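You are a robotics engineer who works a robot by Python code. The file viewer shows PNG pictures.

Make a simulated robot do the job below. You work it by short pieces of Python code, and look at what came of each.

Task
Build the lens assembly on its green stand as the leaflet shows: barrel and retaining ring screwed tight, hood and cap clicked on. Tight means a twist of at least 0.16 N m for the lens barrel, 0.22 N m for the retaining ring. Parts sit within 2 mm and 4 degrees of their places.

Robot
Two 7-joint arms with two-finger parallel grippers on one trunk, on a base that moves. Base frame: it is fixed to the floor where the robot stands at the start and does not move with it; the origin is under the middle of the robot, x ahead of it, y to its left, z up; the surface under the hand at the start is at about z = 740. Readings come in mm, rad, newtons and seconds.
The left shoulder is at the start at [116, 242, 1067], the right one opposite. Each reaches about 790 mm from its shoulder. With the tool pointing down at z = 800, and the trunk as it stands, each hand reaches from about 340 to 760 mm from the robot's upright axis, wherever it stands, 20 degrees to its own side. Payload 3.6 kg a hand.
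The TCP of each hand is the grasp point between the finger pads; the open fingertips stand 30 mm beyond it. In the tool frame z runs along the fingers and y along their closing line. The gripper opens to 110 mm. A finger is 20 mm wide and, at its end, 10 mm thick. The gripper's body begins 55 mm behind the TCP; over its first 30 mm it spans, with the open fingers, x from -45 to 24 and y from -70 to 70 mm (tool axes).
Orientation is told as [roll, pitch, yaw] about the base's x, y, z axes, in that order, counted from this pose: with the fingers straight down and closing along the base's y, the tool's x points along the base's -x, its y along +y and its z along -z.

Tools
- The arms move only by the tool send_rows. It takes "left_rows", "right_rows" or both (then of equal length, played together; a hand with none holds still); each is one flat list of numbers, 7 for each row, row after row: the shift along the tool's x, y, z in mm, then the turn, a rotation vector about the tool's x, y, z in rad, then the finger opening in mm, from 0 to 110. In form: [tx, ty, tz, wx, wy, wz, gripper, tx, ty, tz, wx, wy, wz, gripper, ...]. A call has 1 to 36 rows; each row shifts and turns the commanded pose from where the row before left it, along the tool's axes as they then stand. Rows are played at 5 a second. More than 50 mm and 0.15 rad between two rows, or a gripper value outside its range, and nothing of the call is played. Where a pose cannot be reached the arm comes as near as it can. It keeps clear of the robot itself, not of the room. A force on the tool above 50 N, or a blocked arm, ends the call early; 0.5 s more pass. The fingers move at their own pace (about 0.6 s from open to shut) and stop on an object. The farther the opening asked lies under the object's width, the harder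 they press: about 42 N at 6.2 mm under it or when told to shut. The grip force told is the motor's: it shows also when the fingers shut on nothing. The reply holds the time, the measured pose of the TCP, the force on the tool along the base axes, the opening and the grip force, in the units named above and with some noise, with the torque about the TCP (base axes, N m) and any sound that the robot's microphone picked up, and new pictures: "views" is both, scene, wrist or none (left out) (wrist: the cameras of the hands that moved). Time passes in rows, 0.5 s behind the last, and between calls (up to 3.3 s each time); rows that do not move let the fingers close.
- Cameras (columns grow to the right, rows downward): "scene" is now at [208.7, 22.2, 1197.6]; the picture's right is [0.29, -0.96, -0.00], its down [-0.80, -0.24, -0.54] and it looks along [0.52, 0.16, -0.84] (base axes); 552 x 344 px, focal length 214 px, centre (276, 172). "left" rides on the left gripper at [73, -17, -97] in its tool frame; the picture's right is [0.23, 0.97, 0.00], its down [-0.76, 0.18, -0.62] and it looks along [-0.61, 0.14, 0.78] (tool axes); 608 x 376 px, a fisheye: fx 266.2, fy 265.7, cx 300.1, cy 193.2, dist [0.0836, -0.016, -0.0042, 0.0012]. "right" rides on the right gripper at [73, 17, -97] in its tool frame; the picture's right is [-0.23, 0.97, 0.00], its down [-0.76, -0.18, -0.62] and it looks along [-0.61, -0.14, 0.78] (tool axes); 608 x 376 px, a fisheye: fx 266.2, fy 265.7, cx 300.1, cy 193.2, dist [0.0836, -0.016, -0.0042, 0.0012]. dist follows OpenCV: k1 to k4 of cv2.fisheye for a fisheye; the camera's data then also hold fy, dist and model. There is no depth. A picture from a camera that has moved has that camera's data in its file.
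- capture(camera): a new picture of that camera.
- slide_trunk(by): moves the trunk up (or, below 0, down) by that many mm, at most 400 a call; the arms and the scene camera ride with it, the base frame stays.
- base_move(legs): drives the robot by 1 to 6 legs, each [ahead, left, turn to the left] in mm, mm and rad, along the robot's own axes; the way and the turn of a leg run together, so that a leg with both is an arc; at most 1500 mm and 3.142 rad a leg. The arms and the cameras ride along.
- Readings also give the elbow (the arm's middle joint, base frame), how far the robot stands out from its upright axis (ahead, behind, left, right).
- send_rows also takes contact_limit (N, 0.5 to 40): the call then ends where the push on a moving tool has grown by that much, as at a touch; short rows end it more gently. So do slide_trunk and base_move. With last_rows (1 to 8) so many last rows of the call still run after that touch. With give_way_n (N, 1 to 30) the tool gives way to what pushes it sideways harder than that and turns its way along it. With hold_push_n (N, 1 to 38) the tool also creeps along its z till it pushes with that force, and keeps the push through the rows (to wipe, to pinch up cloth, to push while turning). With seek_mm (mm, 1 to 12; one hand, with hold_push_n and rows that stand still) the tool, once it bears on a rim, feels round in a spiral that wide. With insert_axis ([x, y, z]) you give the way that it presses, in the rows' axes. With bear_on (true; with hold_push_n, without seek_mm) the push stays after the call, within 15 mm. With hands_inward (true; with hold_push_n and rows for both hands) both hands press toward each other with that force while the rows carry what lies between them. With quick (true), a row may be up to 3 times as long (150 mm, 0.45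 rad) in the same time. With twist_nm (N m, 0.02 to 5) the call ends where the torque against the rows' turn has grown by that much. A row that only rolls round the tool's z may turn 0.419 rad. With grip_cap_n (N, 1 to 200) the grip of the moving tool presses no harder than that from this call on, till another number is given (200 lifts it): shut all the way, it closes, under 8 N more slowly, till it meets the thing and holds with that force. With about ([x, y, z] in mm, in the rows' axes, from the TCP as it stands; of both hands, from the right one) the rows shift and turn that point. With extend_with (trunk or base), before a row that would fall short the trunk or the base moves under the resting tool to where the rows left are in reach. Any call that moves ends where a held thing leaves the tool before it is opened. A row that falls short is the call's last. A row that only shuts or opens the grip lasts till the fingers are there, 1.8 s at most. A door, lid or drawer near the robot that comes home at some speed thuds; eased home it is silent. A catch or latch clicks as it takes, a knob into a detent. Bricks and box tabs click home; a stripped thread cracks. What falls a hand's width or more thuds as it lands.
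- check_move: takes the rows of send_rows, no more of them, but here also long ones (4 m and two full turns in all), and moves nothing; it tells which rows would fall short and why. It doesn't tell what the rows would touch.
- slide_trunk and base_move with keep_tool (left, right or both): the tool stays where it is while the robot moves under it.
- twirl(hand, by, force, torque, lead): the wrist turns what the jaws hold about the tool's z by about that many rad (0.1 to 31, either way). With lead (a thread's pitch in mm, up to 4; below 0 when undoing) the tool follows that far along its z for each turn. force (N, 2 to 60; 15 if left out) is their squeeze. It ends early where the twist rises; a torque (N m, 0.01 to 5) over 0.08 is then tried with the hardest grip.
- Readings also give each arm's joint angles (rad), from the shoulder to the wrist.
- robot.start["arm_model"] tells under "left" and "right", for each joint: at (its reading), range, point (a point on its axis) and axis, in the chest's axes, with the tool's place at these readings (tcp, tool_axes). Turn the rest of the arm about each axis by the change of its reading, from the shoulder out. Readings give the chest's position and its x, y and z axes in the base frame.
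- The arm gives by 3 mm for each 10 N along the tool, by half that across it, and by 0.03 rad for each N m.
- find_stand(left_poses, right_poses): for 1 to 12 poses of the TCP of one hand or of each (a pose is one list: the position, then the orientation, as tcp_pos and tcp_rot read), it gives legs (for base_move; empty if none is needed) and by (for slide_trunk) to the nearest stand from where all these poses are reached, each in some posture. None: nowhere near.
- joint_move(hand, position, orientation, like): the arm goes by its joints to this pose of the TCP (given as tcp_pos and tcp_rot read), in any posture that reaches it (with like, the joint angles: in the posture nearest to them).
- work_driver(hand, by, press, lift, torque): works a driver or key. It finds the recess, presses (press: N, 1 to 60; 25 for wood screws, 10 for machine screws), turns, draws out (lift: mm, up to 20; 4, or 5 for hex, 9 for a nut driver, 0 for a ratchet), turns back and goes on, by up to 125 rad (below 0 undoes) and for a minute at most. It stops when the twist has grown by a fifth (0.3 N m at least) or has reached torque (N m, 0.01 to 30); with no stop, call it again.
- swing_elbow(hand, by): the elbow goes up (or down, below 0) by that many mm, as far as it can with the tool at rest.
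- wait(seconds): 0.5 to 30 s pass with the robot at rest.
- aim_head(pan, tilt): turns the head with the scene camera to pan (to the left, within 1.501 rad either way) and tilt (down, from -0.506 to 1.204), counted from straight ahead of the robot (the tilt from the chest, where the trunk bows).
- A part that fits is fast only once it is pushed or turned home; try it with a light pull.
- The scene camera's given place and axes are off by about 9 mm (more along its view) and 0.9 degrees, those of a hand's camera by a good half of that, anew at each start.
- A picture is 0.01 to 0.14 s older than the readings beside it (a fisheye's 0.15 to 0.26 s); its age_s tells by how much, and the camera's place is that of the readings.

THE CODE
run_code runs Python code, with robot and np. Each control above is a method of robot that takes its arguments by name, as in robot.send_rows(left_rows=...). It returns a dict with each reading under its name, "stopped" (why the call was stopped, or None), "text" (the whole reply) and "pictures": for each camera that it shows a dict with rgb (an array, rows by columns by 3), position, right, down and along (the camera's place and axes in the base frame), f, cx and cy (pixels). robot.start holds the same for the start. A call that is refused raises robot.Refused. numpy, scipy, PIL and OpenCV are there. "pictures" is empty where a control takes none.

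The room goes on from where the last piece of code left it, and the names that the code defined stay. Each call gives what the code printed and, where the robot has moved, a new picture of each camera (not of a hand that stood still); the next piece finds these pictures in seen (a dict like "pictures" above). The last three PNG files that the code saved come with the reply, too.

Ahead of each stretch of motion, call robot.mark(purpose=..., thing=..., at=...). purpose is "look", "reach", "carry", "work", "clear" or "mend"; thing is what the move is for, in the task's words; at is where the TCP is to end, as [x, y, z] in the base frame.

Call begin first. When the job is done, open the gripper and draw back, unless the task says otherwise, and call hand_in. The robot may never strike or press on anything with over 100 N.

Request:
begin()

```text
The code runs in /workdir/runs/start0.
clock: 0.0
left_tcp_pos: [470.0, 280.0, 1084.1]
left_tcp_rot: [0.0, -0.001, 0.004]
left_force: [1.2, 0.4, 0.2]
left_moment: [0.0, 0.01, -0.01]
left_opening: 110.1
left_grasp_force: 0.0
left_joint angles: [2.623, 0.941, -1.897, 1.834, 2.861, -2.201, 1.648]
left_elbow: [269.4, 476.3, 1203.9]
right_tcp_pos: [380.9, -158.1, 1019.9]
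right_tcp_rot: [0.0, 0.001, 0.0]
right_force: [0.2, 0.6, 0.0]
right_moment: [-0.03, 0.0, 0.01]
right_opening: 110.1
right_grasp_force: 0.0
right_joint angles: [2.215, 0.775, -1.428, 2.248, -1.833, 2.114, -2.342]
right_elbow: [341.5, -441.3, 1159.4]
trunk travel left (down, up): [-185.0, 578.0]
robot x, y, heading: [-1.7, 2.3, -0.007]
stands out: [524.0, 270.0, 550.0, 505.0]
chest position: [97.6, 0.9, 1072.2]
chest axes: [[0.9631, 0.0, -0.2693], [0.0, 1.0, 0.0], [0.2693, 0.0, 0.9631]]
head pan, tilt: [0.293, 0.998]
at 0 s; pictures: scene, right, left
```

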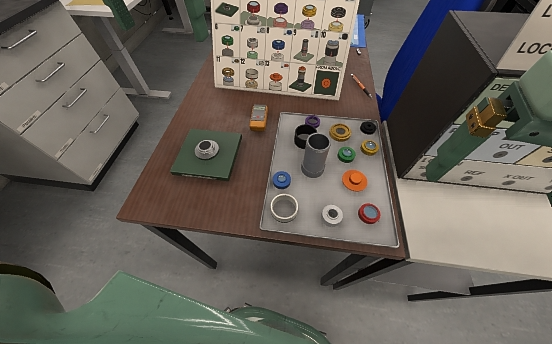

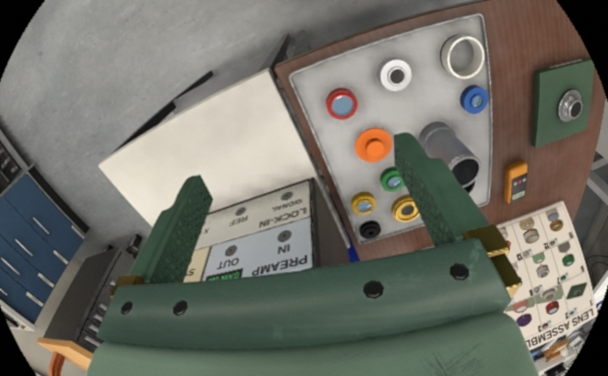

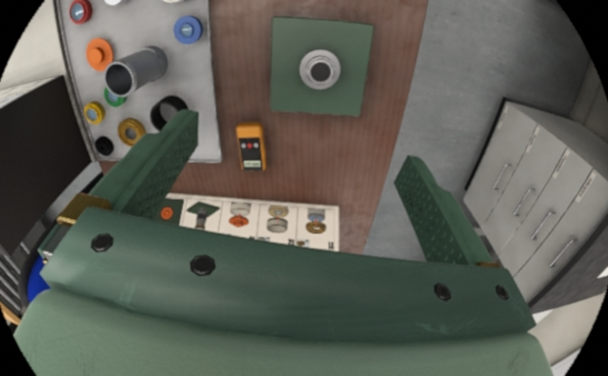

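```python
from PIL import Image
import cv2, json
st=robot.start
print(st.keys())
for k,v in st['pictures'].items():
    print(k,{a:b for a,b in v.items() if a!='rgb'})
print(st['arm_model'])
def up(img,name,box=None,s=3):
    a=img
    if box: a=img[box[1]:box[3],box[0]:box[2]]
    Image.fromarray(a).resize((a.shape[1]*s,a.shape[0]*s),Image.LANCZOS).save(name)
up(st['pictures']['scene']['rgb'],'a.png',(150,0,420,260),5)
up(st['pictures']['right']['rgb'],'b.png',(280,0,608,376),4)
up(st['pictures']['left']['rgb'],'c.png',(40,0,420,260),4)
```

```text
dict_keys(['stopped', 'text', 'clock', 'left_tcp_pos', 'left_tcp_rot', 'left_force', 'left_moment', 'left_opening', 'left_grasp_force', 'left_joint angles', 'left_elbow', 'right_tcp_pos', 'right_tcp_rot', 'right_force', 'right_moment', 'right_opening', 'right_grasp_force', 'right_joint angles', 'right_elbow', 'trunk travel left (down, up)', 'robot x, y, heading', 'stands out', 'chest position', 'chest axes', 'head pan, tilt', 'pictures', 'arm_model'])
scene {'position': array([ 208.7,   22.2, 1197.6]), 'right': array([ 2.891e-01, -9.573e-01, -1.000e-04]), 'down': array([-0.8048, -0.243 , -0.5415]), 'along': array([ 0.5183,  0.1566, -0.8407]), 'f': 214.2, 'cx': 276.0, 'cy': 172.0, 'age_s': 0.038}
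right {'position': array([ 307.6, -140. , 1118.3]), 'right': array([ 0.2267,  0.9739, -0.0016]), 'down': array([ 0.7634, -0.1766,  0.6213]), 'along': array([ 0.6048, -0.142 , -0.7836]), 'f': 266.2, 'cx': 300.1, 'cy': 193.2, 'fy': 265.7, 'dist': array([ 0.0836, -0.016 , -0.0042,  0.0012]), 'model': 'fisheye', 'age_s': 0.201}
left {'position': array([ 396.6,  263. , 1180.9]), 'right': array([-2.297e-01,  9.733e-01,  2.000e-04]), 'down': array([0.7614, 0.1796, 0.623 ]), 'along': array([ 0.6063,  0.1433, -0.7823]), 'f': 266.2, 'cx': 300.1, 'cy': 193.2, 'fy': 265.7, 'dist': array([ 0.0836, -0.016 , -0.0042,  0.0012]), 'model': 'fisheye', 'age_s': 0.178}
{'left': {'at': [2.62288, 0.94091, -1.89665, 1.83417, 2.8599, -2.20121, 1.64794], 'range': [[-1.15192, 2.96706], [-0.40143, 2.56563], [-2.56563, 2.56563], [0.03491, 2.51327], [-2.86234, 2.86234], [-2.86234, 2.86234], [-3.00197, 3.00197]], 'point': [[19.3, 173.6, 0.1], [19.3, 241.7, 0.1], [46.6, 317.3, 48.0], [129.5, 477.5, 174.6], [194.2, 427.0, 225.6], [303.6, 280.2, 295.3], [318.4, 280.3, 242.4]], 'axis': [[0.0, -1.0, 0.0], [-0.8687, 0.0, 0.4953], [-0.2918, -0.808, -0.5118], [0.6949, 0.1887, -0.694], [-0.5587, 0.7492, -0.3558], [-0.9664, 0.065, 0.2486], [-0.2698, 0.0, 0.9629]], 'slides': [False, False, False, False, False, False, False], 'tcp': [354.9, 280.3, 112.4], 'tool_axes': [[-0.9629, -0.002, -0.2698], [-0.002, 1.0, -0.0005], [0.2698, 0.0, -0.9629]]}, 'right': {'at': [2.21395, 0.77562, -1.42838, 2.24868, -1.83172, 2.11342, -2.34258], 'range': [[-1.15192, 2.96706], [-0.40143, 2.56563], [-2.56563, 2.56563], [0.03491, 2.51327], [-2.86234, 2.86234], [-2.86234, 2.86234], [-3.00197, 3.00197]], 'point': [[19.3, -173.7, 0.1], [19.3, -241.8, 0.1], [72.7, -307.3, 40.2], [211.1, -439.6, 149.3], [233.4, -351.4, 181.9], [234.8, -157.6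, 210.1], [249.5, -157.6, 157.1]], 'axis': [[0.0, -1.0, 0.0], [0.6002, 0.0, -0.7998], [0.571, -0.7002, 0.4285], [-0.6736, -0.1014, 0.7321], [0.0073, 0.9896, 0.1437], [-0.4641, 0.6031, -0.6487], [0.2682, -0.0005, -0.9634]], 'slides': [False, False, False, False, False, False, False], 'tcp': [285.8, -157.7, 27.0], 'tool_axes': [[-0.9634, -0.0009, -0.2682], [-0.0007, 1.0, -0.0007], [0.2682, -0.0005, -0.9634]]}}
at 0 s; pictures: a.png, b.png, c.png
```

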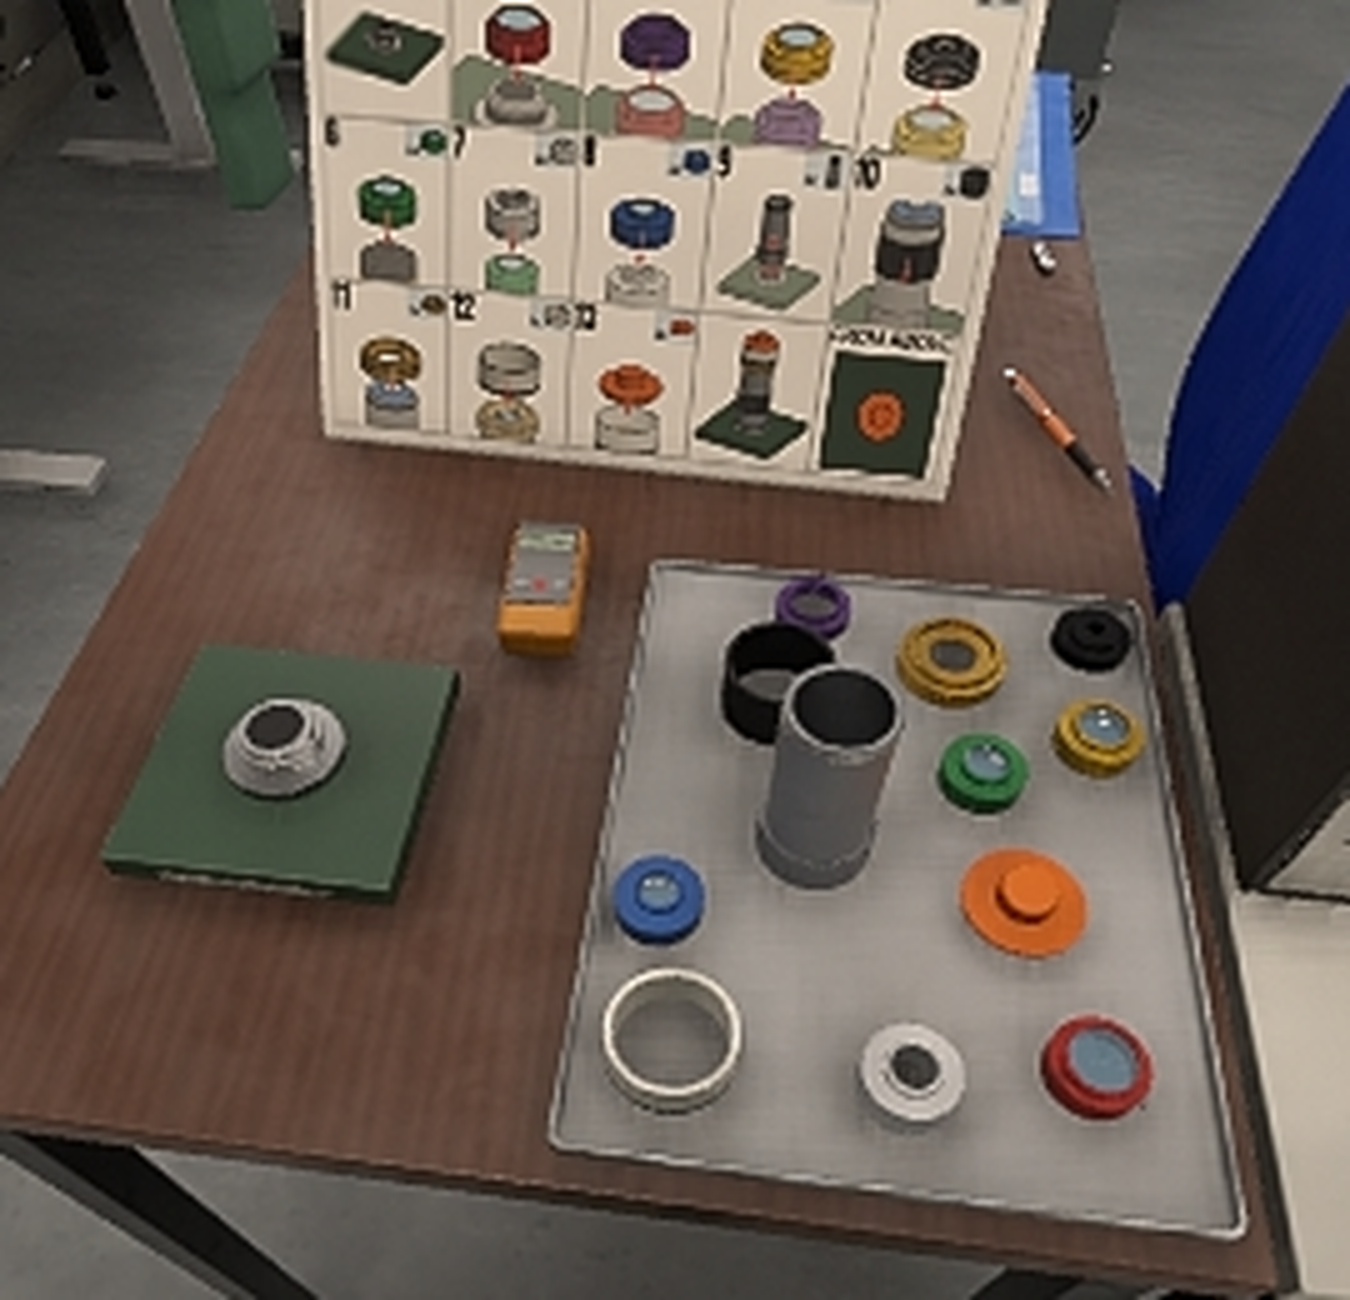

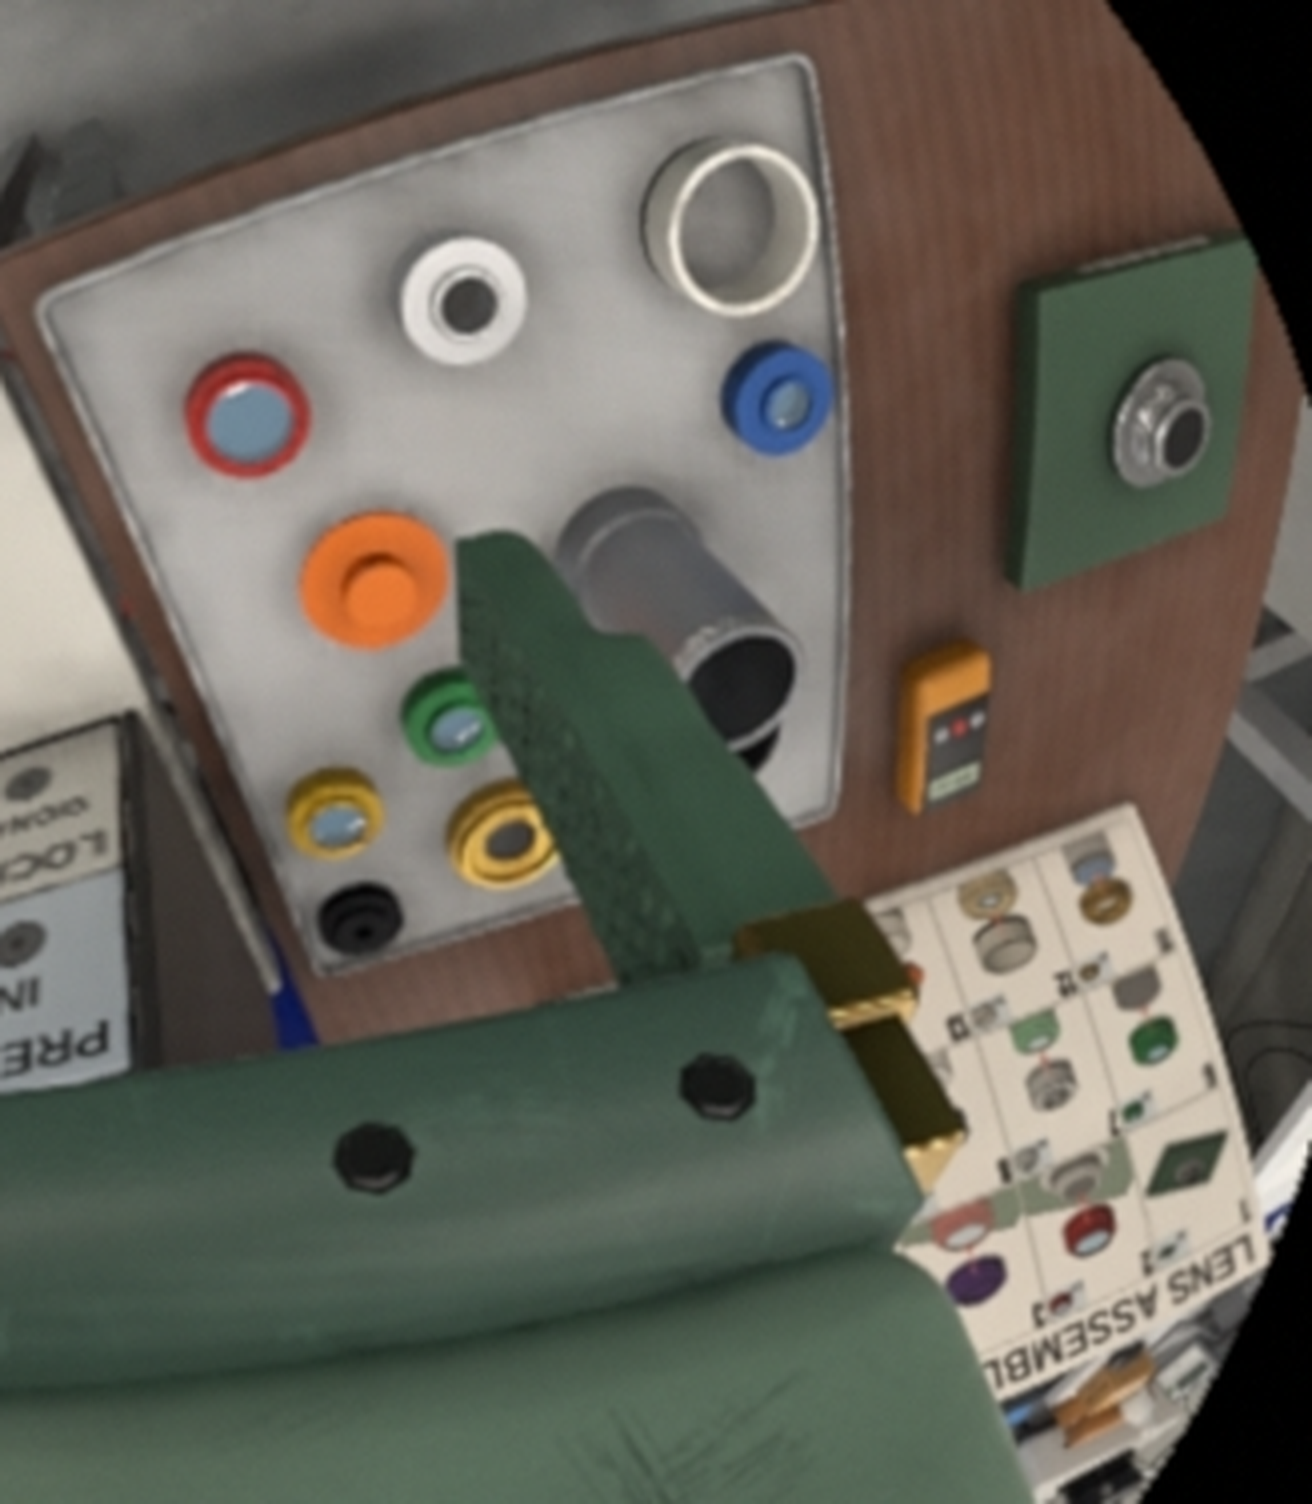

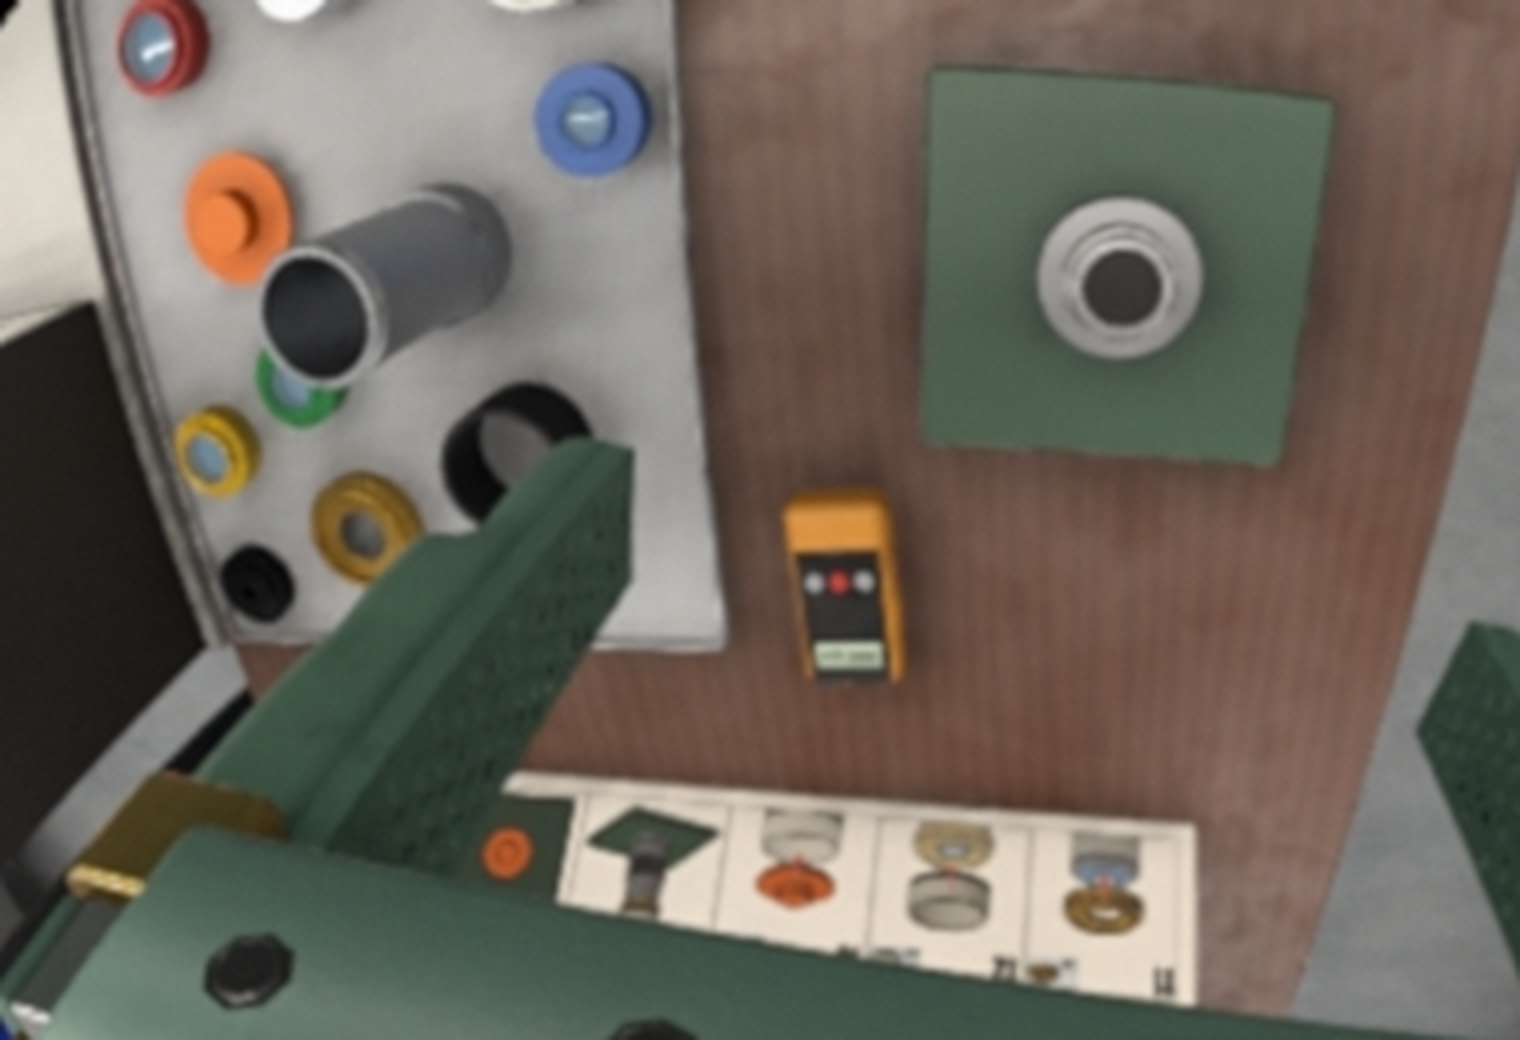

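```python
def avgcap(cam,n=8):
    ims=[];p=None
    for i in range(n):
        r=robot.capture(camera=cam); p=r['pictures'][cam]; ims.append(p['rgb'].astype(np.float32))
    p=dict(p); p['rgb']=np.clip(np.mean(ims,0)+0.5,0,255).astype(np.uint8); return p
S0=avgcap('scene');L0=avgcap('left');R0=avgcap('right')
robot.mark(purpose='look',thing='leaflet',at=[470,280,1084])
r=robot.aim_head(pan=0.29,tilt=0.80)
print(r['text'])
S1=avgcap('scene')
up(S1['rgb'],'a.png',(195,0,375,150),8)
up(S0['rgb'],'b.png',(250,100,410,255),8)
```

```text
clock: 1.1
left_tcp_pos: [470.3, 279.9, 1084.0]
left_tcp_rot: [0.0, -0.001, 0.004]
left_force: [-0.8, -1.1, 0.4]
left_moment: [-0.02, 0.0, -0.01]
left_opening: 110.1
left_grasp_force: 0.0
left_joint angles: [2.621, 0.939, -1.897, 1.833, 2.861, -2.201, 1.648]
left_elbow: [269.5, 477.5, 1204.3]
right_tcp_pos: [380.8, -158.4, 1020.1]
right_tcp_rot: [0.0, 0.001, 0.0]
right_force: [0.4, -0.9, 0.3]
right_moment: [0.02, -0.04, 0.0]
right_opening: 110.1
right_grasp_force: 0.0
right_joint angles: [2.215, 0.777, -1.428, 2.248, -1.831, 2.114, -2.344]
right_elbow: [341.5, -441.3, 1159.4]
trunk travel left (down, up): [-185.0, 578.0]
robot x, y, heading: [-1.7, 2.3, -0.007]
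stands out: [524.0, 270.0, 550.0, 505.0]
chest position: [97.6, 0.8, 1072.2]
chest axes: [[0.9631, 0.0, -0.2693], [0.0, 1.0, 0.0], [0.2693, 0.0, 0.9631]]
head pan, tilt: [0.29, 0.801]
at 1 s; pictures: scene, a.png, b.png
```

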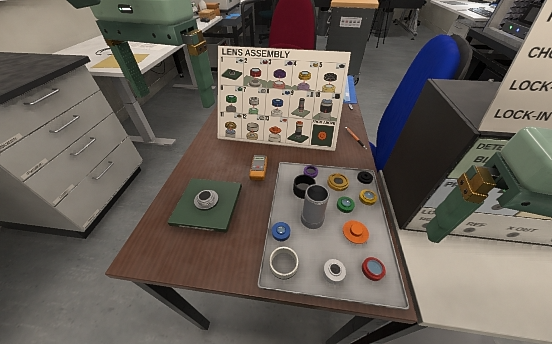

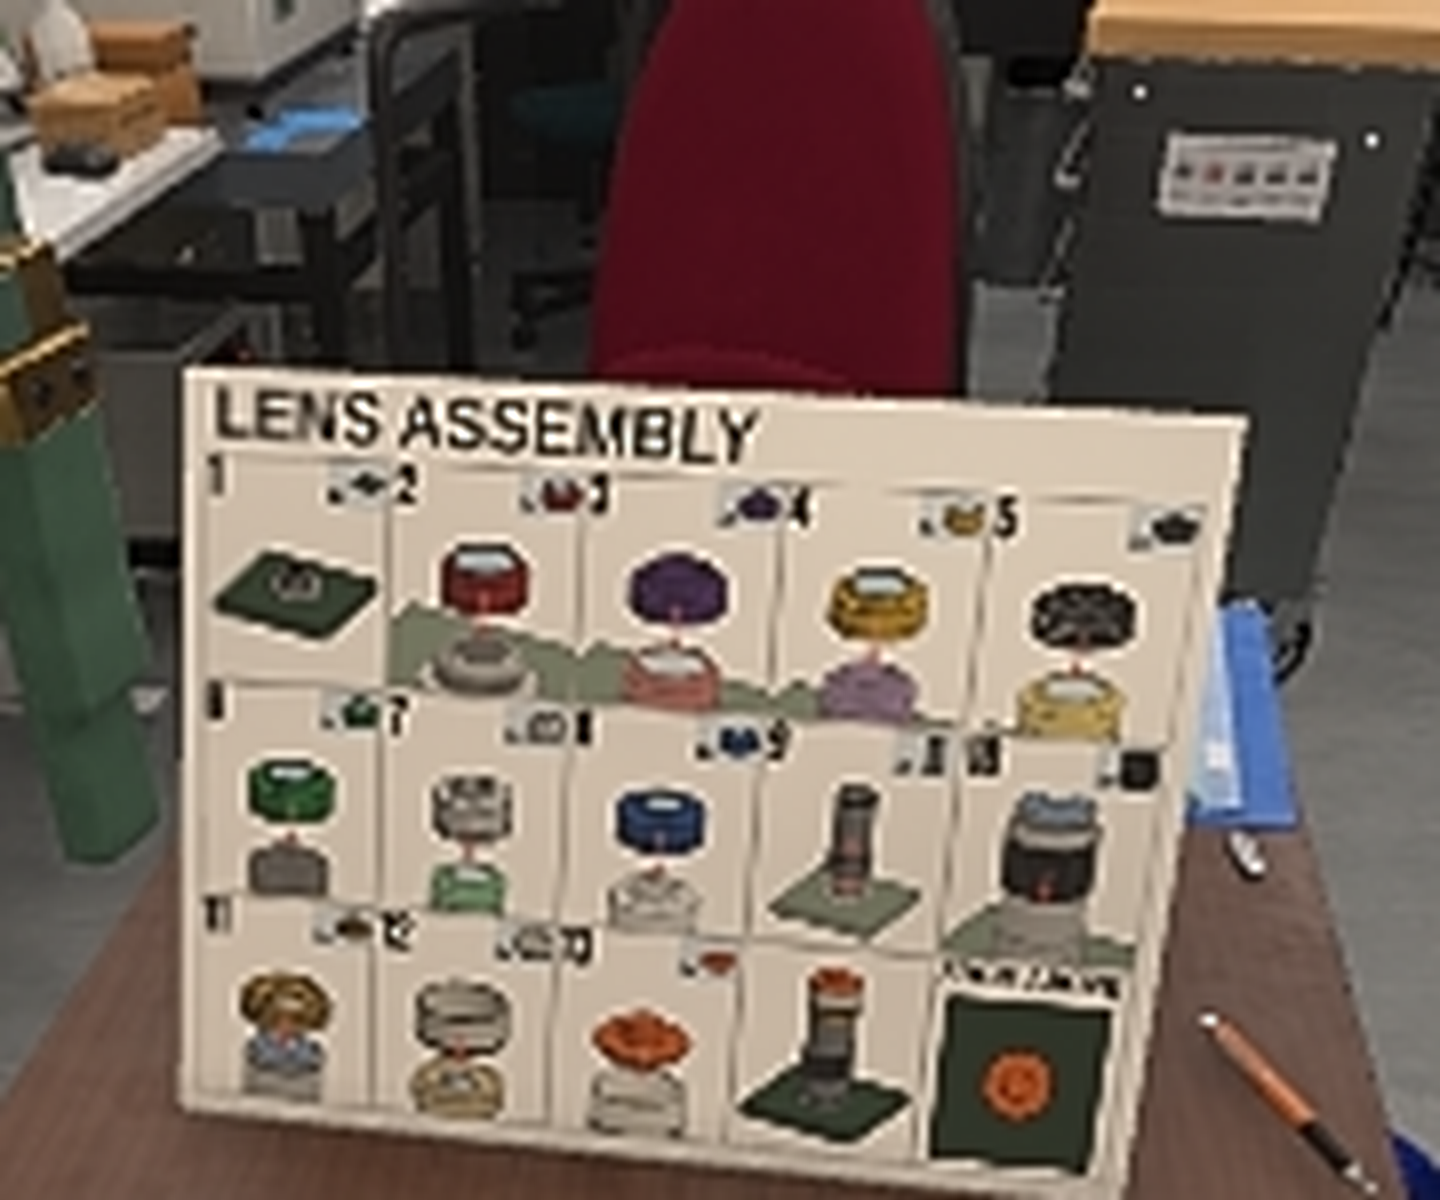

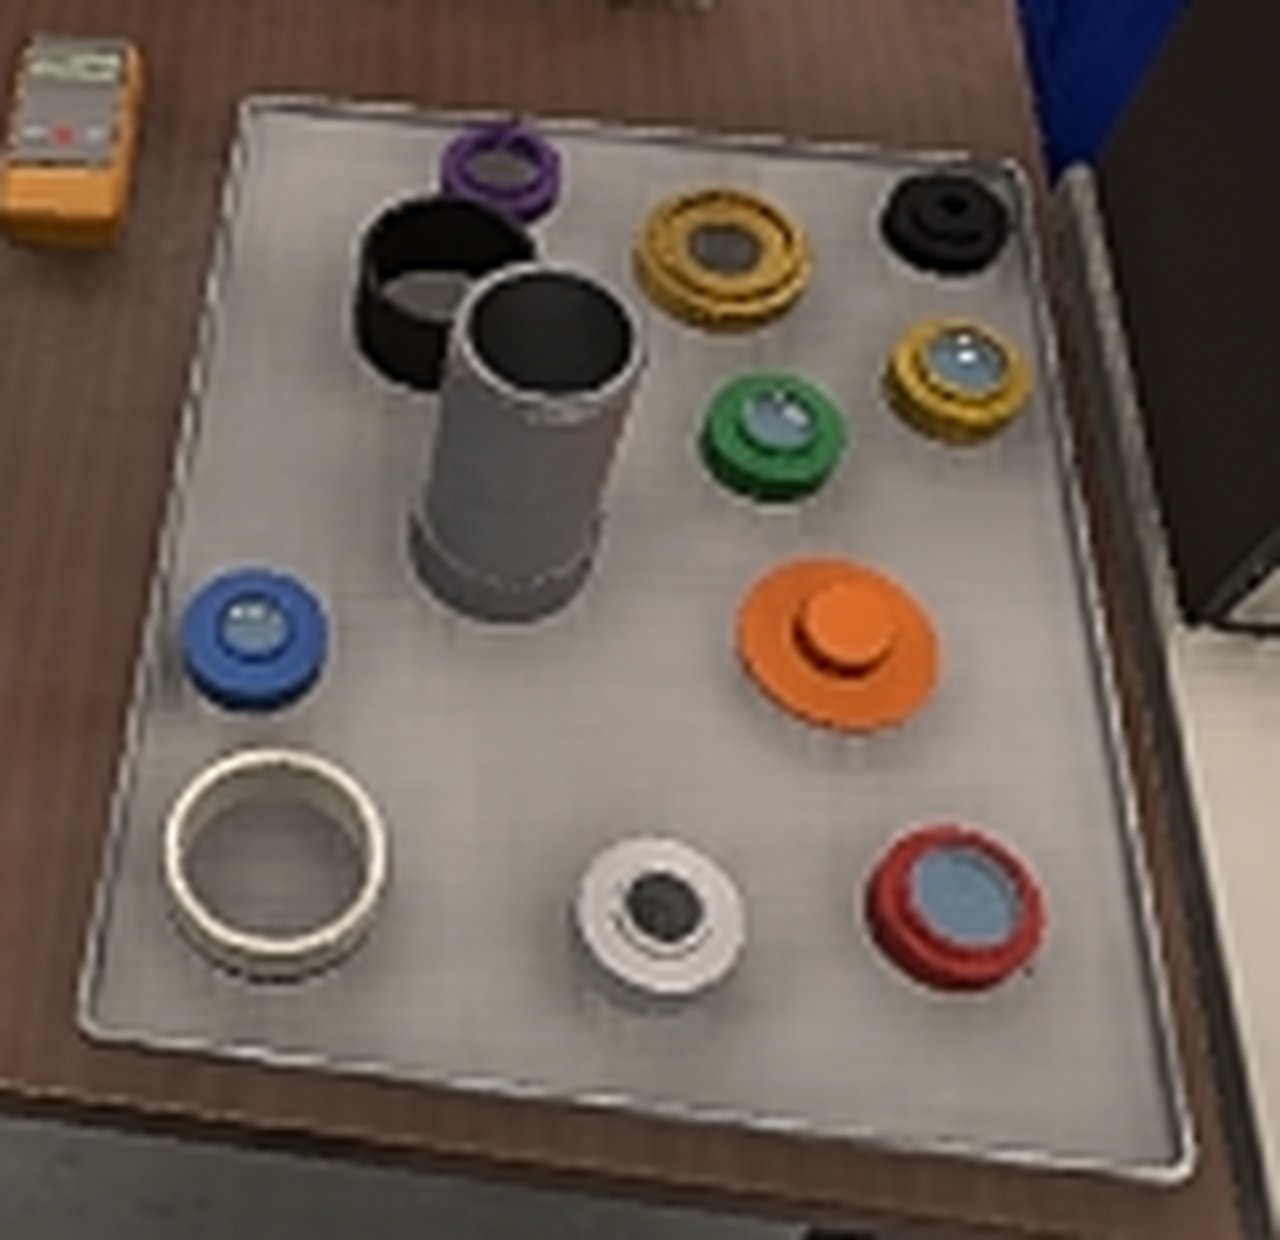

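```python
from scipy.spatial.transform import Rotation as Rot
from scipy.optimize import least_squares
def camR(p): 
    M=np.array([p['right'],p['down'],p['along']],float).T
    u,s,vt=np.linalg.svd(M); return u@vt
def proj(p,P,Rc=None,C=None):
    if Rc is None: Rc=camR(p)
    if C is None: C=np.array(p['position'],float)
    Q=(np.atleast_2d(P)-C)@Rc
    if p.get('model')=='fisheye':
        r=np.hypot(Q[:,0],Q[:,1]); th=np.arctan2(r,Q[:,2]); k=p['dist']
        td=th*(1+k[0]*th**2+k[1]*th**4+k[2]*th**6+k[3]*th**8)
        s=td/np.maximum(r,1e-9)
        return np.c_[p['f']*Q[:,0]*s+p['cx'],p['fy']*Q[:,1]*s+p['cy']]
    return np.c_[p['f']*Q[:,0]/Q[:,2]+p['cx'],p['f']*Q[:,1]/Q[:,2]+p['cy']]
def ray(p,uv,Rc=None):
    if Rc is None: Rc=camR(p)
    uv=np.atleast_2d(np.array(uv,float))
    x=(uv[:,0]-p['cx'])/p['f']; y=(uv[:,1]-p['cy'])/p.get('fy',p['f'])
    if p.get('model')=='fisheye':
        td=np.hypot(x,y); th=td.copy(); k=p['dist']
        for i in range(15):
            f=th*(1+k[0]*th**2+k[1]*th**4+k[2]*th**6+k[3]*th**8)-td
            df=1+3*k[0]*th**2+5*k[1]*th**4+7*k[2]*th**6+9*k[3]*th**8
            th-=f/df
        s=np.sin(th)/np.maximum(td,1e-9); d=np.c_[x*s,y*s,np.cos(th)]
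    else:
        d=np.c_[x,y,np.ones_like(x)]; d/=np.linalg.norm(d,axis=1)[:,None]
    return d@Rc.T
def onz(p,uv,z):
    d=ray(p,uv); C=np.array(p['position'],float)
    return C+d*((z-C[2])/d[:,2])[:,None]
def tri(obs):
    A=np.zeros((3,3));b=np.zeros(3)
    for p,uv in obs:
        d=ray(p,uv)[0];M=np.eye(3)-np.outer(d,d);A+=M;b+=M@p['position']
    X=np.linalg.solve(A,b)
    return X,[np.round(proj(p,X)[0]-uv,1) for p,uv in obs]
np.set_printoptions(precision=2,suppress=True,linewidth=160)
s0=lambda u,v:(250+u/8-.5,100+v/8-.5)
r0=lambda u,v:(280+u/4-.5,v/4-.5)
l0=lambda u,v:(40+u/4-.5,v/4-.5)
pts={'red':[(S0,s0(963,893)),(R0,r0(248,422)),(L0,l0(152,48))],
'white':[(S0,s0(665,905)),(R0,r0(469,304))],
'blue':[(S0,s0(253,625)),(R0,r0(790,404)),(L0,l0(586,121))],
'orange':[(S0,s0(848,622)),(R0,r0(381,594)),(L0,l0(222,222))],
'yellow':[(S0,s0(968,360)),(R0,r0(337,825)),(L0,l0(208,458))],
'green':[(S0,s0(778,418)),(R0,r0(457,727))],
'black':[(S0,s0(953,205)),(R0,r0(365,932))],
'gold':[(S0,s0(725,245)),(R0,r0(510,840)),(L0,l0(360,530))],
'barrel':[(S0,s0(550,333)),(R0,r0(742,686)),(L0,l0(318,316))],
'hood':[(S0,s0(275,850)),(R0,r0(742,227))],
'mount':[(S0,(150+275/5-.5,727/5-.5)),(R0,r0(1183,436)),(L0,l0(1122,288))],
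}
for k,o in pts.items(): print(k,*tri(o))
print('purple',onz(S0,s0(500,165),760),'sleeve',onz(S0,s0(447,255),775))
print('tray',onz(S0,[s0(245,100),s0(1020,160),s0(1190,1180),s0(85,1025)],748))
print('stand',onz(L0,[l0(930,68),l0(1333,103),l0(1278,465),l0(922,440)],755))
print('leaflet bottom',onz(S0,[(215,87),(339,100)],740))
print('box',onz(S0,[(400,178),(385,122)],740))
up(S1['rgb'],'a.png',(330,0,552,344),4)
```

```text
red [ 437.59 -114.33  761.82] [array([-2.9,  0.1]), array([-1.5, -3.5]), array([-3.2,  3.6])]
white [405.23 -39.56 784.1 ] [array([-0.1, -1.3]), array([-1. , -1.8])]
blue [462.67  93.94 761.86] [array([-3.1,  0.3]), array([-1.3, -3.3]), array([-4.7,  4.4])]
orange [513.11 -75.06 765.93] [array([-2.7, -0. ]), array([-1.6, -3.4]), array([-3.4,  3.4])]
yellow [ 629.71 -102.56  762.43] [array([-3. , -0.2]), array([-2. , -2.4]), array([-3. ,  2.4])]
green [574.38 -49.64 782.21] [array([ 0.1, -0.8]), array([-0.4, -1.2])]
black [678.33 -94.33 787.45] [array([ 0.3, -1.1]), array([-0.3, -1.5])]
gold [661.48 -20.07 758.4 ] [array([-2.7,  0.2]), array([-1.5, -2.8]), array([-3.5,  3.2])]
barrel [521.89  30.1  849.35] [array([-3.3,  0.2]), array([-2.1, -3.2]), array([-4.5,  3.8])]
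hood [392.08  60.35 779.88] [array([-0. , -0.9]), array([-0.7, -1.3])]
mount [486.56 304.45 781.73] [array([-4.1,  0.4]), array([-0.7, -2.6]), array([-6.6,  4.7])]
purple [[678.52  55.86 760.  ]] sleeve [[615.61  63.1  775.  ]]
tray [[ 697.65  156.78  748.  ]
 [ 749.66 -127.16  748.  ]
 [ 383.91 -184.99  748.  ]
 [ 340.61   97.55  748.  ]]
stand [[416.83 226.02 755.  ]
 [391.53 372.58 755.  ]
 [538.81 399.96 755.  ]
 [563.71 250.8  755.  ]]
leaflet bottom [[761.04 406.57 740.  ]
 [815.77  -7.85 740.  ]]
box [[ 563.24 -193.98  740.  ]
 [ 755.31 -153.19  740.  ]]
at 1 s; pictures: a.png
```

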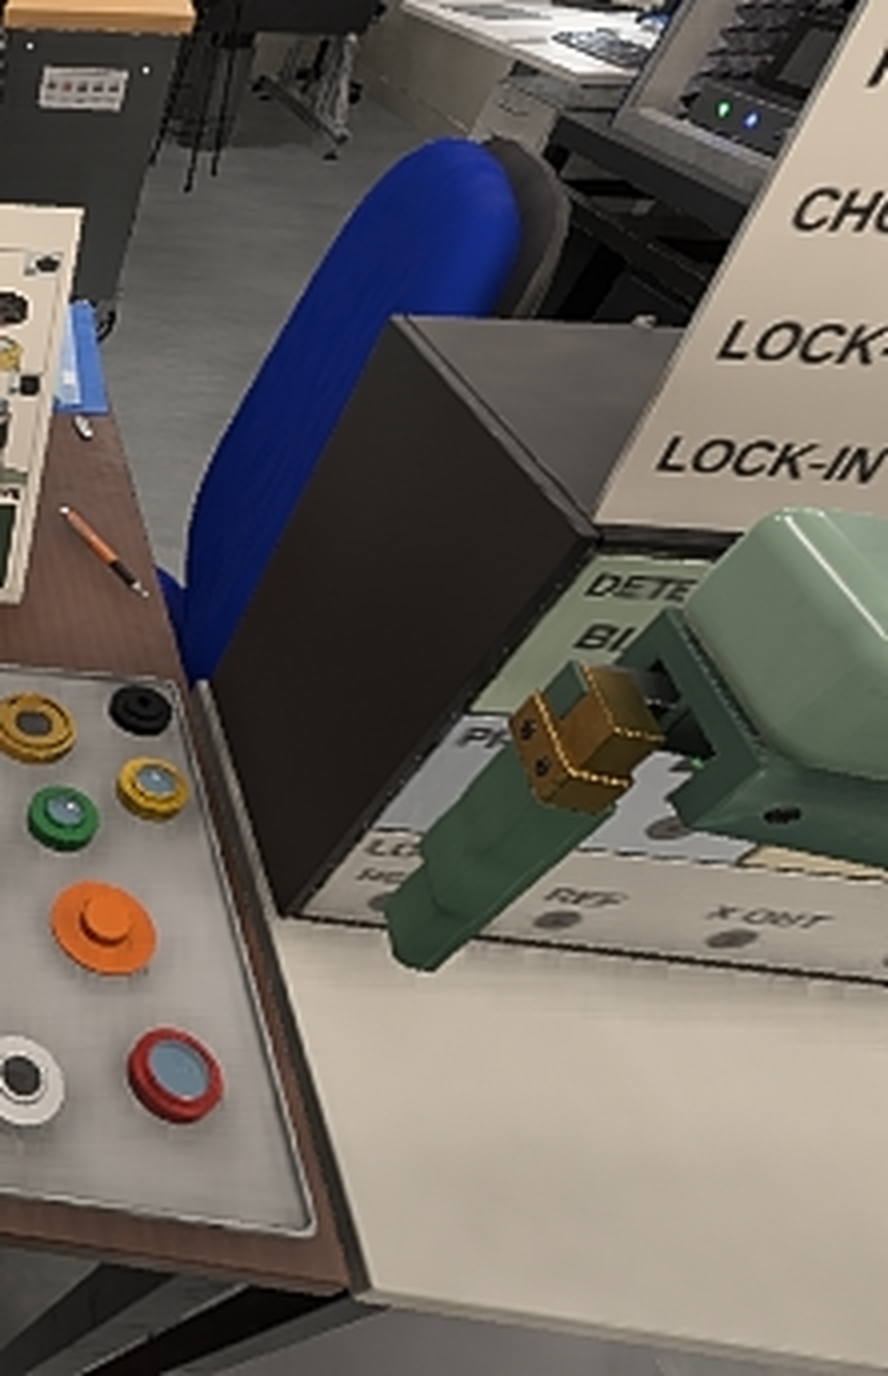

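```python
s1=lambda u,v:(330+u/4-.5,v/4-.5)
print('box bottom front',onz(S1,s1(280,915),740),'bottom back',onz(S1,s1(212,680),740))
# vertical edges
for nm,b,t in [('front',s1(280,915),s1(597,537)),('back',s1(212,680),s1(395,317))]:
    B=onz(S1,b,740)[0]; d=ray(S1,t)[0]; C=S1['position']
    s=np.dot(B[:2]-C[:2],d[:2])/np.dot(d[:2],d[:2]); print(nm,B,C+s*d)
print('table',onz(S0,[(117,218),(405,259)],740))
print('box in R0',onz(R0,r0(135,712),740), 'in L0',onz(L0,[l0(95,303),l0(208,650)],740))
poses=[[437,-114,778,0,0,-1.0],[680,55,778,0,0,-0.5],[630,-102,778,0,0,-1.4],[705,-100,778,0,0,-1.4],[705,-100,900,0,0,-1.4],[400,60,790,0,0,-0.7],[487,304,810,0,0,-0.7],[487,304,1040,0,0,0],[410,-40,778,0,0,-1]]
print(robot.find_stand(left_poses=poses))
up(L0['rgb'],'a.png',(140,90,460,270),5)
```

```text
box bottom front [[ 563.53 -188.84  740.  ]] bottom back [[ 766.5  -158.14  740.  ]]
front [ 563.53 -188.84  740.  ] [ 562.38 -190.64 1022.86]
back [ 766.5  -158.14  740.  ] [ 766.64 -157.73 1020.39]
table [[ 271.3   411.95  740.  ]
 [ 366.41 -201.53  740.  ]]
box in R0 [[ 570.82 -178.46  740.  ]] in L0 [[ 556.95 -175.4   740.  ]
 [ 758.85 -140.93  740.  ]]
{'stopped': None, 'text': 'legs: [[75.0, -225.0, 0.0], [0.0, 0.0, -0.524]]\nby: 100.0', 'legs': [[75.0, -225.0, 0.0], [0.0, 0.0, -0.524]], 'by': 100.0, 'pictures': {}}
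at 1 s; pictures: scene, a.png
```

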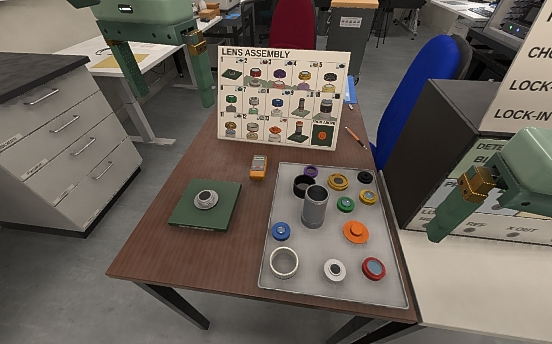

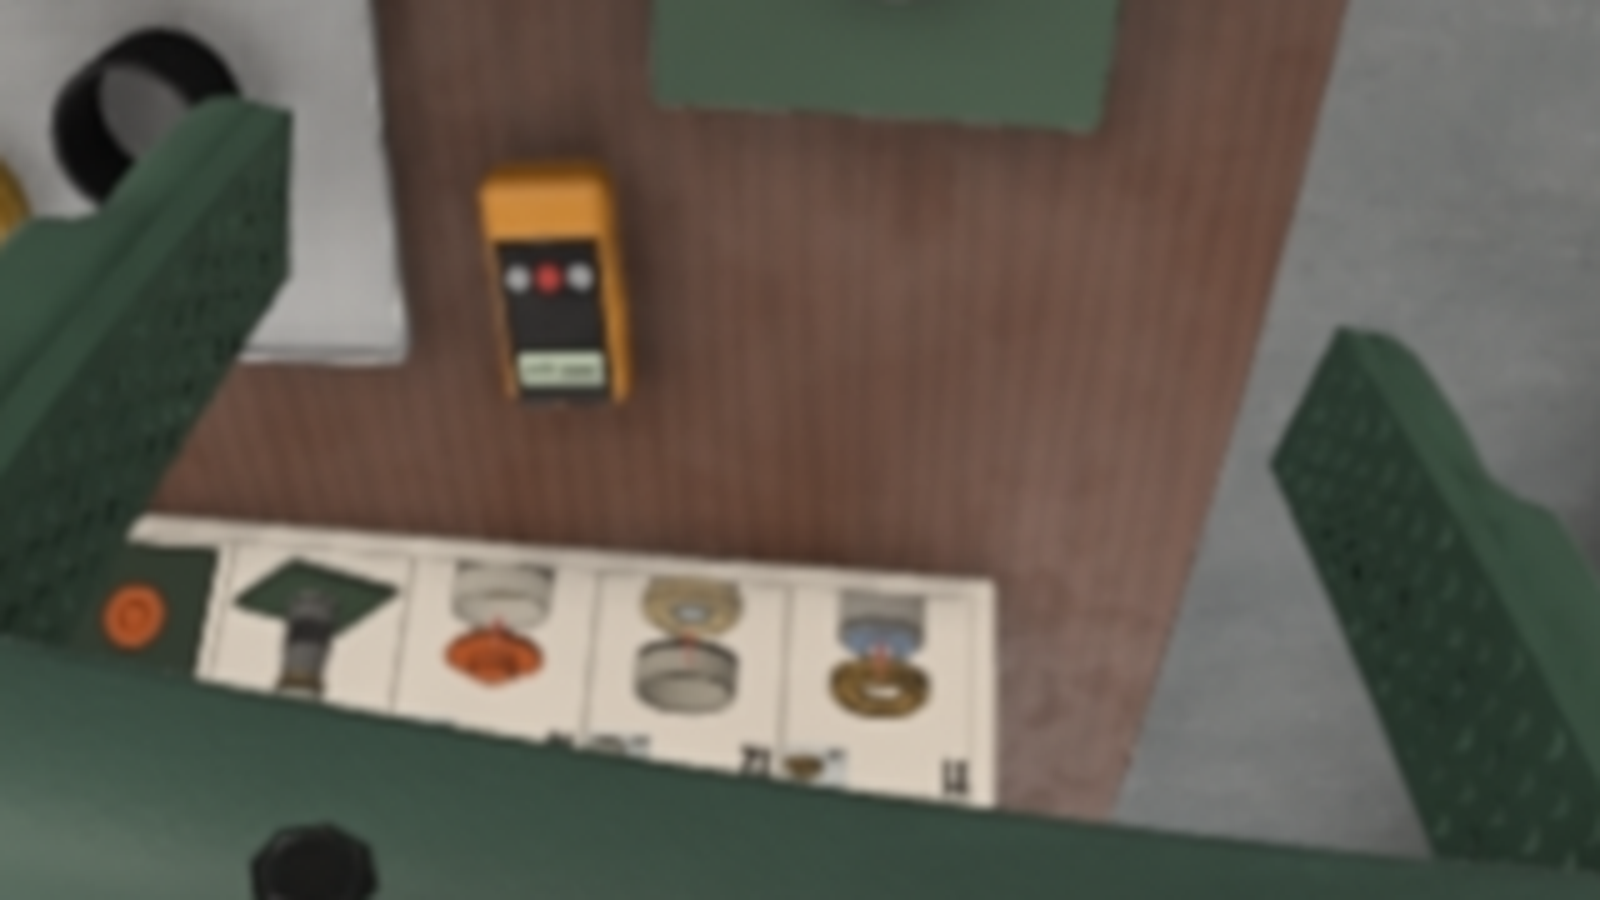

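```python
AM=st['arm_model']
R0T=np.diag([-1.,1,-1])
def toolR(rpy): return Rot.from_euler('xyz',rpy).as_matrix()@R0T
def fk(q,hand='left'):
    m=AM[hand]; R=np.eye(3); t=np.zeros(3); P=[]
    for i in range(7):
        a=np.array(m['axis'][i]);a/=np.linalg.norm(a); p=np.array(m['point'][i])
        P.append(R@p+t)
        Ri=Rot.from_rotvec(a*(q[i]-m['at'][i])).as_matrix()
        t=t+R@(p-Ri@p); R=R@Ri
    return R@np.array(m['tcp'])+t, R@np.array(m['tool_axes']).T, np.array(P)
CH=np.array(st['chest axes']).T; CP=np.array(st['chest position'])
p,R,P=fk(st['left_joint angles']); print(CP+CH@p,CH@R,(CP+P@CH.T))
rng=np.array(AM['left']['range'])
def ik(pos,yaw,base,dz=0,q0=None):
    Rb=Rot.from_euler('z',base[2]).as_matrix(); cp=Rb@CP+[base[0],base[1],dz]; ch=Rb@CH
    pt=ch.T@(np.array(pos)-cp); Rt=ch.T@toolR([0,0,yaw])
    q0=np.array(AM['left']['at']) if q0 is None else q0
    mid=rng.mean(1); hw=(rng[:,1]-rng[:,0])/2
    def f(q):
        p,R,_=fk(q); return np.r_[(p-pt),200*Rot.from_matrix(Rt.T@R).as_rotvec(),1.0*((q-mid)/hw)**5]
    s=least_squares(f,np.clip(q0,rng[:,0]+.01,rng[:,1]-.01),bounds=(rng[:,0],rng[:,1]),max_nfev=60)
    return s.x,np.linalg.norm(s.fun[:6]),np.min(np.minimum(s.x-rng[:,0],rng[:,1]-s.x)),cp+ch@fk(s.x)[2][3]
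for base in [(0,0,0),(60,-80,-0.25),(70,-120,-0.3),(50,-100,-0.4),(75,-225,-.524)]:
    print(base)
    for ps in poses:
        q,e,m,el=ik(ps[:3],ps[5],base); print('  ',ps[:3],q,round(e,1),round(m,2),el.round())
for ps in poses: print(ps,robot.find_stand(left_poses=[ps])['text'].replace('\n',' '))
```

```text
[ 469.54  281.12 1084.85] [[-1. -0. -0.]
 [-0.  1. -0.]
 [ 0. -0. -1.]] [[ 116.21  174.5  1067.1 ]
 [ 116.21  242.6  1067.1 ]
 [ 155.4   318.2  1105.88]
 [ 269.31  478.42 1205.48]
 [ 345.38  427.95 1237.16]
 [ 469.57  281.19 1274.81]
 [ 469.53  281.24 1219.88]]
(0, 0, 0)
   [437, -114, 778] [ 1.56 -0.13 -1.59  1.44  1.89 -1.88  1.18] 0.0 0.27 [410. 174. 982.]
   [680, 55, 778] [ 1.64 -0.19 -1.34  0.28  1.79 -1.74  0.5 ] 0.1 0.22 [ 413.  157. 1012.]
   [630, -102, 778] [ 1.65 -0.4  -1.57  0.37  1.92 -1.63 -0.13] 19.1 0.0 [ 387.   94. 1014.]
   [705, -100, 778] [ 1.66 -0.4  -1.57  0.24  1.85 -1.44 -0.33] 63.2 0.0 [ 387.   94. 1017.]
   [705, -100, 900] [ 1.88 -0.4  -1.57  0.25  2.08 -1.68 -0.23] 57.5 0.0 [ 392.   94. 1077.]
   [400, 60, 790] [ 1.65  0.44 -1.68  2.11  1.89 -1.81  1.55] 0.0 0.41 [ 405.  348. 1008.]
   [487, 304, 810] [ 1.6   1.09 -1.49  1.97  1.97 -1.79  0.74] 0.0 0.55 [ 282.  506. 1029.]
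   [487, 304, 1040] [ 2.45  1.01 -1.82  1.84  2.71 -2.17  1.58] 0.0 0.15 [ 276.  492. 1169.]
   [410, -40, 778] [ 1.62  0.11 -1.68  1.8   1.9  -1.81  1.27] 0.0 0.51 [421. 248. 996.]
(60, -80, -0.25)
   [437, -114, 778] [ 1.61  0.43 -1.7   2.18  1.84 -1.83  1.59] 0.0 0.34 [536. 157. 994.]
   [680, 55, 778] [ 1.56  0.84 -1.48  1.58  1.92 -1.75  1.03] 0.0 0.93 [ 500.  278. 1006.]
   [630, -102, 778] [ 1.58  0.48 -1.51  1.55  1.91 -1.82  0.5 ] 0.0 0.88 [534. 170. 994.]
   [705, -100, 778] [ 1.59  0.36 -1.46  1.17  1.91 -1.81  0.22] 0.0 0.76 [538. 135. 996.]
   [705, -100, 900] [ 1.83  0.39 -1.48  1.23  2.21 -2.03  0.36] 0.0 0.65 [ 546.  141. 1067.]
   [400, 60, 790] [ 1.98  0.95 -2.18  2.51  1.74 -1.46  1.54] 31.5 0.0 [ 487.  308. 1078.]
   [487, 304, 810] [ 1.46  1.88 -1.52  2.23  1.9  -1.48  0.35] 0.0 0.28 [ 248.  438. 1094.]
   [487, 304, 1040] [ 0.95  2.18 -0.48  2.1   2.73 -1.92  1.05] 0.0 0.13 [ 215.  403. 1214.]
   [410, -40, 778] [ 1.57  0.66 -1.73  2.44  1.77 -1.86  1.64] 0.0 0.08 [519. 227. 991.]
(70, -120, -0.3)
   [437, -114, 778] [ 1.59  0.62 -1.72  2.36  1.79 -1.83  1.64] 0.0 0.15 [549. 152. 995.]
   [680, 55, 778] [ 1.47  1.05 -1.39  1.7   1.91 -1.75  0.99] 0.0 0.81 [ 491.  271. 1007.]
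   [630, -102, 778] [ 1.57  0.69 -1.52  1.75  1.9  -1.79  0.52] 0.0 0.76 [543. 172. 999.]
   [705, -100, 778] [ 1.58  0.6  -1.48  1.4   1.93 -1.79  0.26] 0.0 0.94 [ 552.  143. 1000.]
   [705, -100, 900] [ 1.87  0.62 -1.54  1.46  2.24 -1.98  0.39] 0.0 0.62 [ 558.  149. 1075.]
   [400, 60, 790] [ 2.03  1.26 -2.28  2.51  1.77 -1.47  1.27] 52.8 0.0 [ 452.  319. 1070.]
   [487, 304, 810] [ 1.49  2.05 -1.6   2.17  1.91 -1.42  0.13] 0.0 0.34 [ 231.  387. 1107.]
   [487, 304, 1040] [ 1.17  2.26 -0.72  2.04  2.73 -2.    0.94] 0.0 0.13 [ 204.  358. 1198.]
   [410, -40, 778] [ 1.77  0.8  -1.98  2.51  1.69 -1.62  1.54] 16.7 0.0 [ 538.  204. 1038.]
(50, -100, -0.4)
   [437, -114, 778] [ 1.55  0.72 -1.67  2.35  1.8  -1.84  1.64] 0.0 0.16 [547. 153. 992.]
   [680, 55, 778] [ 1.46  1.14 -1.38  1.7   1.92 -1.72  0.98] 0.0 0.81 [ 493.  271. 1014.]
   [630, -102, 778] [ 1.55  0.79 -1.49  1.75  1.9  -1.79  0.52] 0.0 0.77 [ 543.  172. 1001.]
   [705, -100, 778] [ 1.55  0.69 -1.42  1.4   1.92 -1.81  0.27] 0.0 0.94 [550. 143. 996.]
   [705, -100, 900] [ 1.87  0.72 -1.54  1.45  2.24 -1.99  0.39] 0.0 0.62 [ 557.  148. 1074.]
   [400, 60, 790] [ 2.    1.37 -2.25  2.51  1.78 -1.51  1.28] 51.9 0.0 [ 448.  322. 1063.]
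   [487, 304, 810] [ 1.45  2.14 -1.61  2.17  1.91 -1.34  0.11] 0.0 0.35 [ 238.  386. 1122.]
   [487, 304, 1040] [ 1.27  2.31 -0.81  2.04  2.74 -2.05  0.99] 0.0 0.13 [ 207.  363. 1189.]
   [410, -40, 778] [ 1.75  0.9  -1.96  2.51  1.69 -1.63  1.54] 15.8 0.0 [ 536.  205. 1036.]
(75, -225, -0.524)
   [437, -114, 778] [ 1.89  1.33 -2.2   2.51  1.7  -1.48  1.16] 50.2 0.0 [ 531.  135. 1055.]
   [680, 55, 778] [ 1.18  1.68 -1.29  1.81  1.94 -1.4   0.57] 0.0 0.7 [ 454.  198. 1078.]
   [630, -102, 778] [ 1.24  1.4  -1.26  2.1   1.84 -1.65  0.33] 0.0 0.41 [ 510.  154. 1029.]
   [705, -100, 778] [ 1.4   1.29 -1.35  1.79  1.91 -1.67  0.13] 0.0 0.72 [ 534.  127. 1024.]
   [705, -100, 900] [ 1.9   1.33 -1.56  1.84  2.26 -1.99  0.29] 0.0 0.61 [ 533.  132. 1073.]
   [400, 60, 790] [ 1.2   2.35 -1.86  2.51  1.6  -0.9   0.18] 39.4 0.0 [ 275.  219. 1180.]
   [487, 304, 810] [ 1.24  2.35 -1.79  1.76  2.22 -1.03 -0.68] 0.0 0.21 [ 272.  220. 1174.]
   [487, 304, 1040] [ 1.53  2.46 -1.09  1.64  2.69 -2.31  0.64] 0.0 0.1 [ 222.  220. 1149.]
   [410, -40, 778] [ 1.79  1.88 -2.17  2.51  1.69 -1.44  0.59] 68.1 0.0 [ 388.  227. 1054.]
[437, -114, 778, 0, 0, -1.0] legs: [] by: 0.0
[680, 55, 778, 0, 0, -0.5] legs: [[75.0, 0.0, 0.0]] by: -100.0
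[630, -102, 778, 0, 0, -1.4] legs: [[75.0, -75.0, 0.0]] by: -100.0
[705, -100, 778, 0, 0, -1.4] legs: [[75.0, -75.0, 0.0], [0.0, 0.0, -0.262]] by: -100.0
[705, -100, 900, 0, 0, -1.4] legs: [[75.0, -75.0, 0.0], [0.0, 0.0, -0.262]] by: -100.0
[400, 60, 790, 0, 0, -0.7] legs: [] by: 0.0
[487, 304, 810, 0, 0, -0.7] legs: [] by: 0.0
[487, 304, 1040, 0, 0, 0] legs: [] by: 0.0
[410, -40, 778, 0, 0, -1] legs: [] by: 0.0
at 1 s; pictures: scene
```

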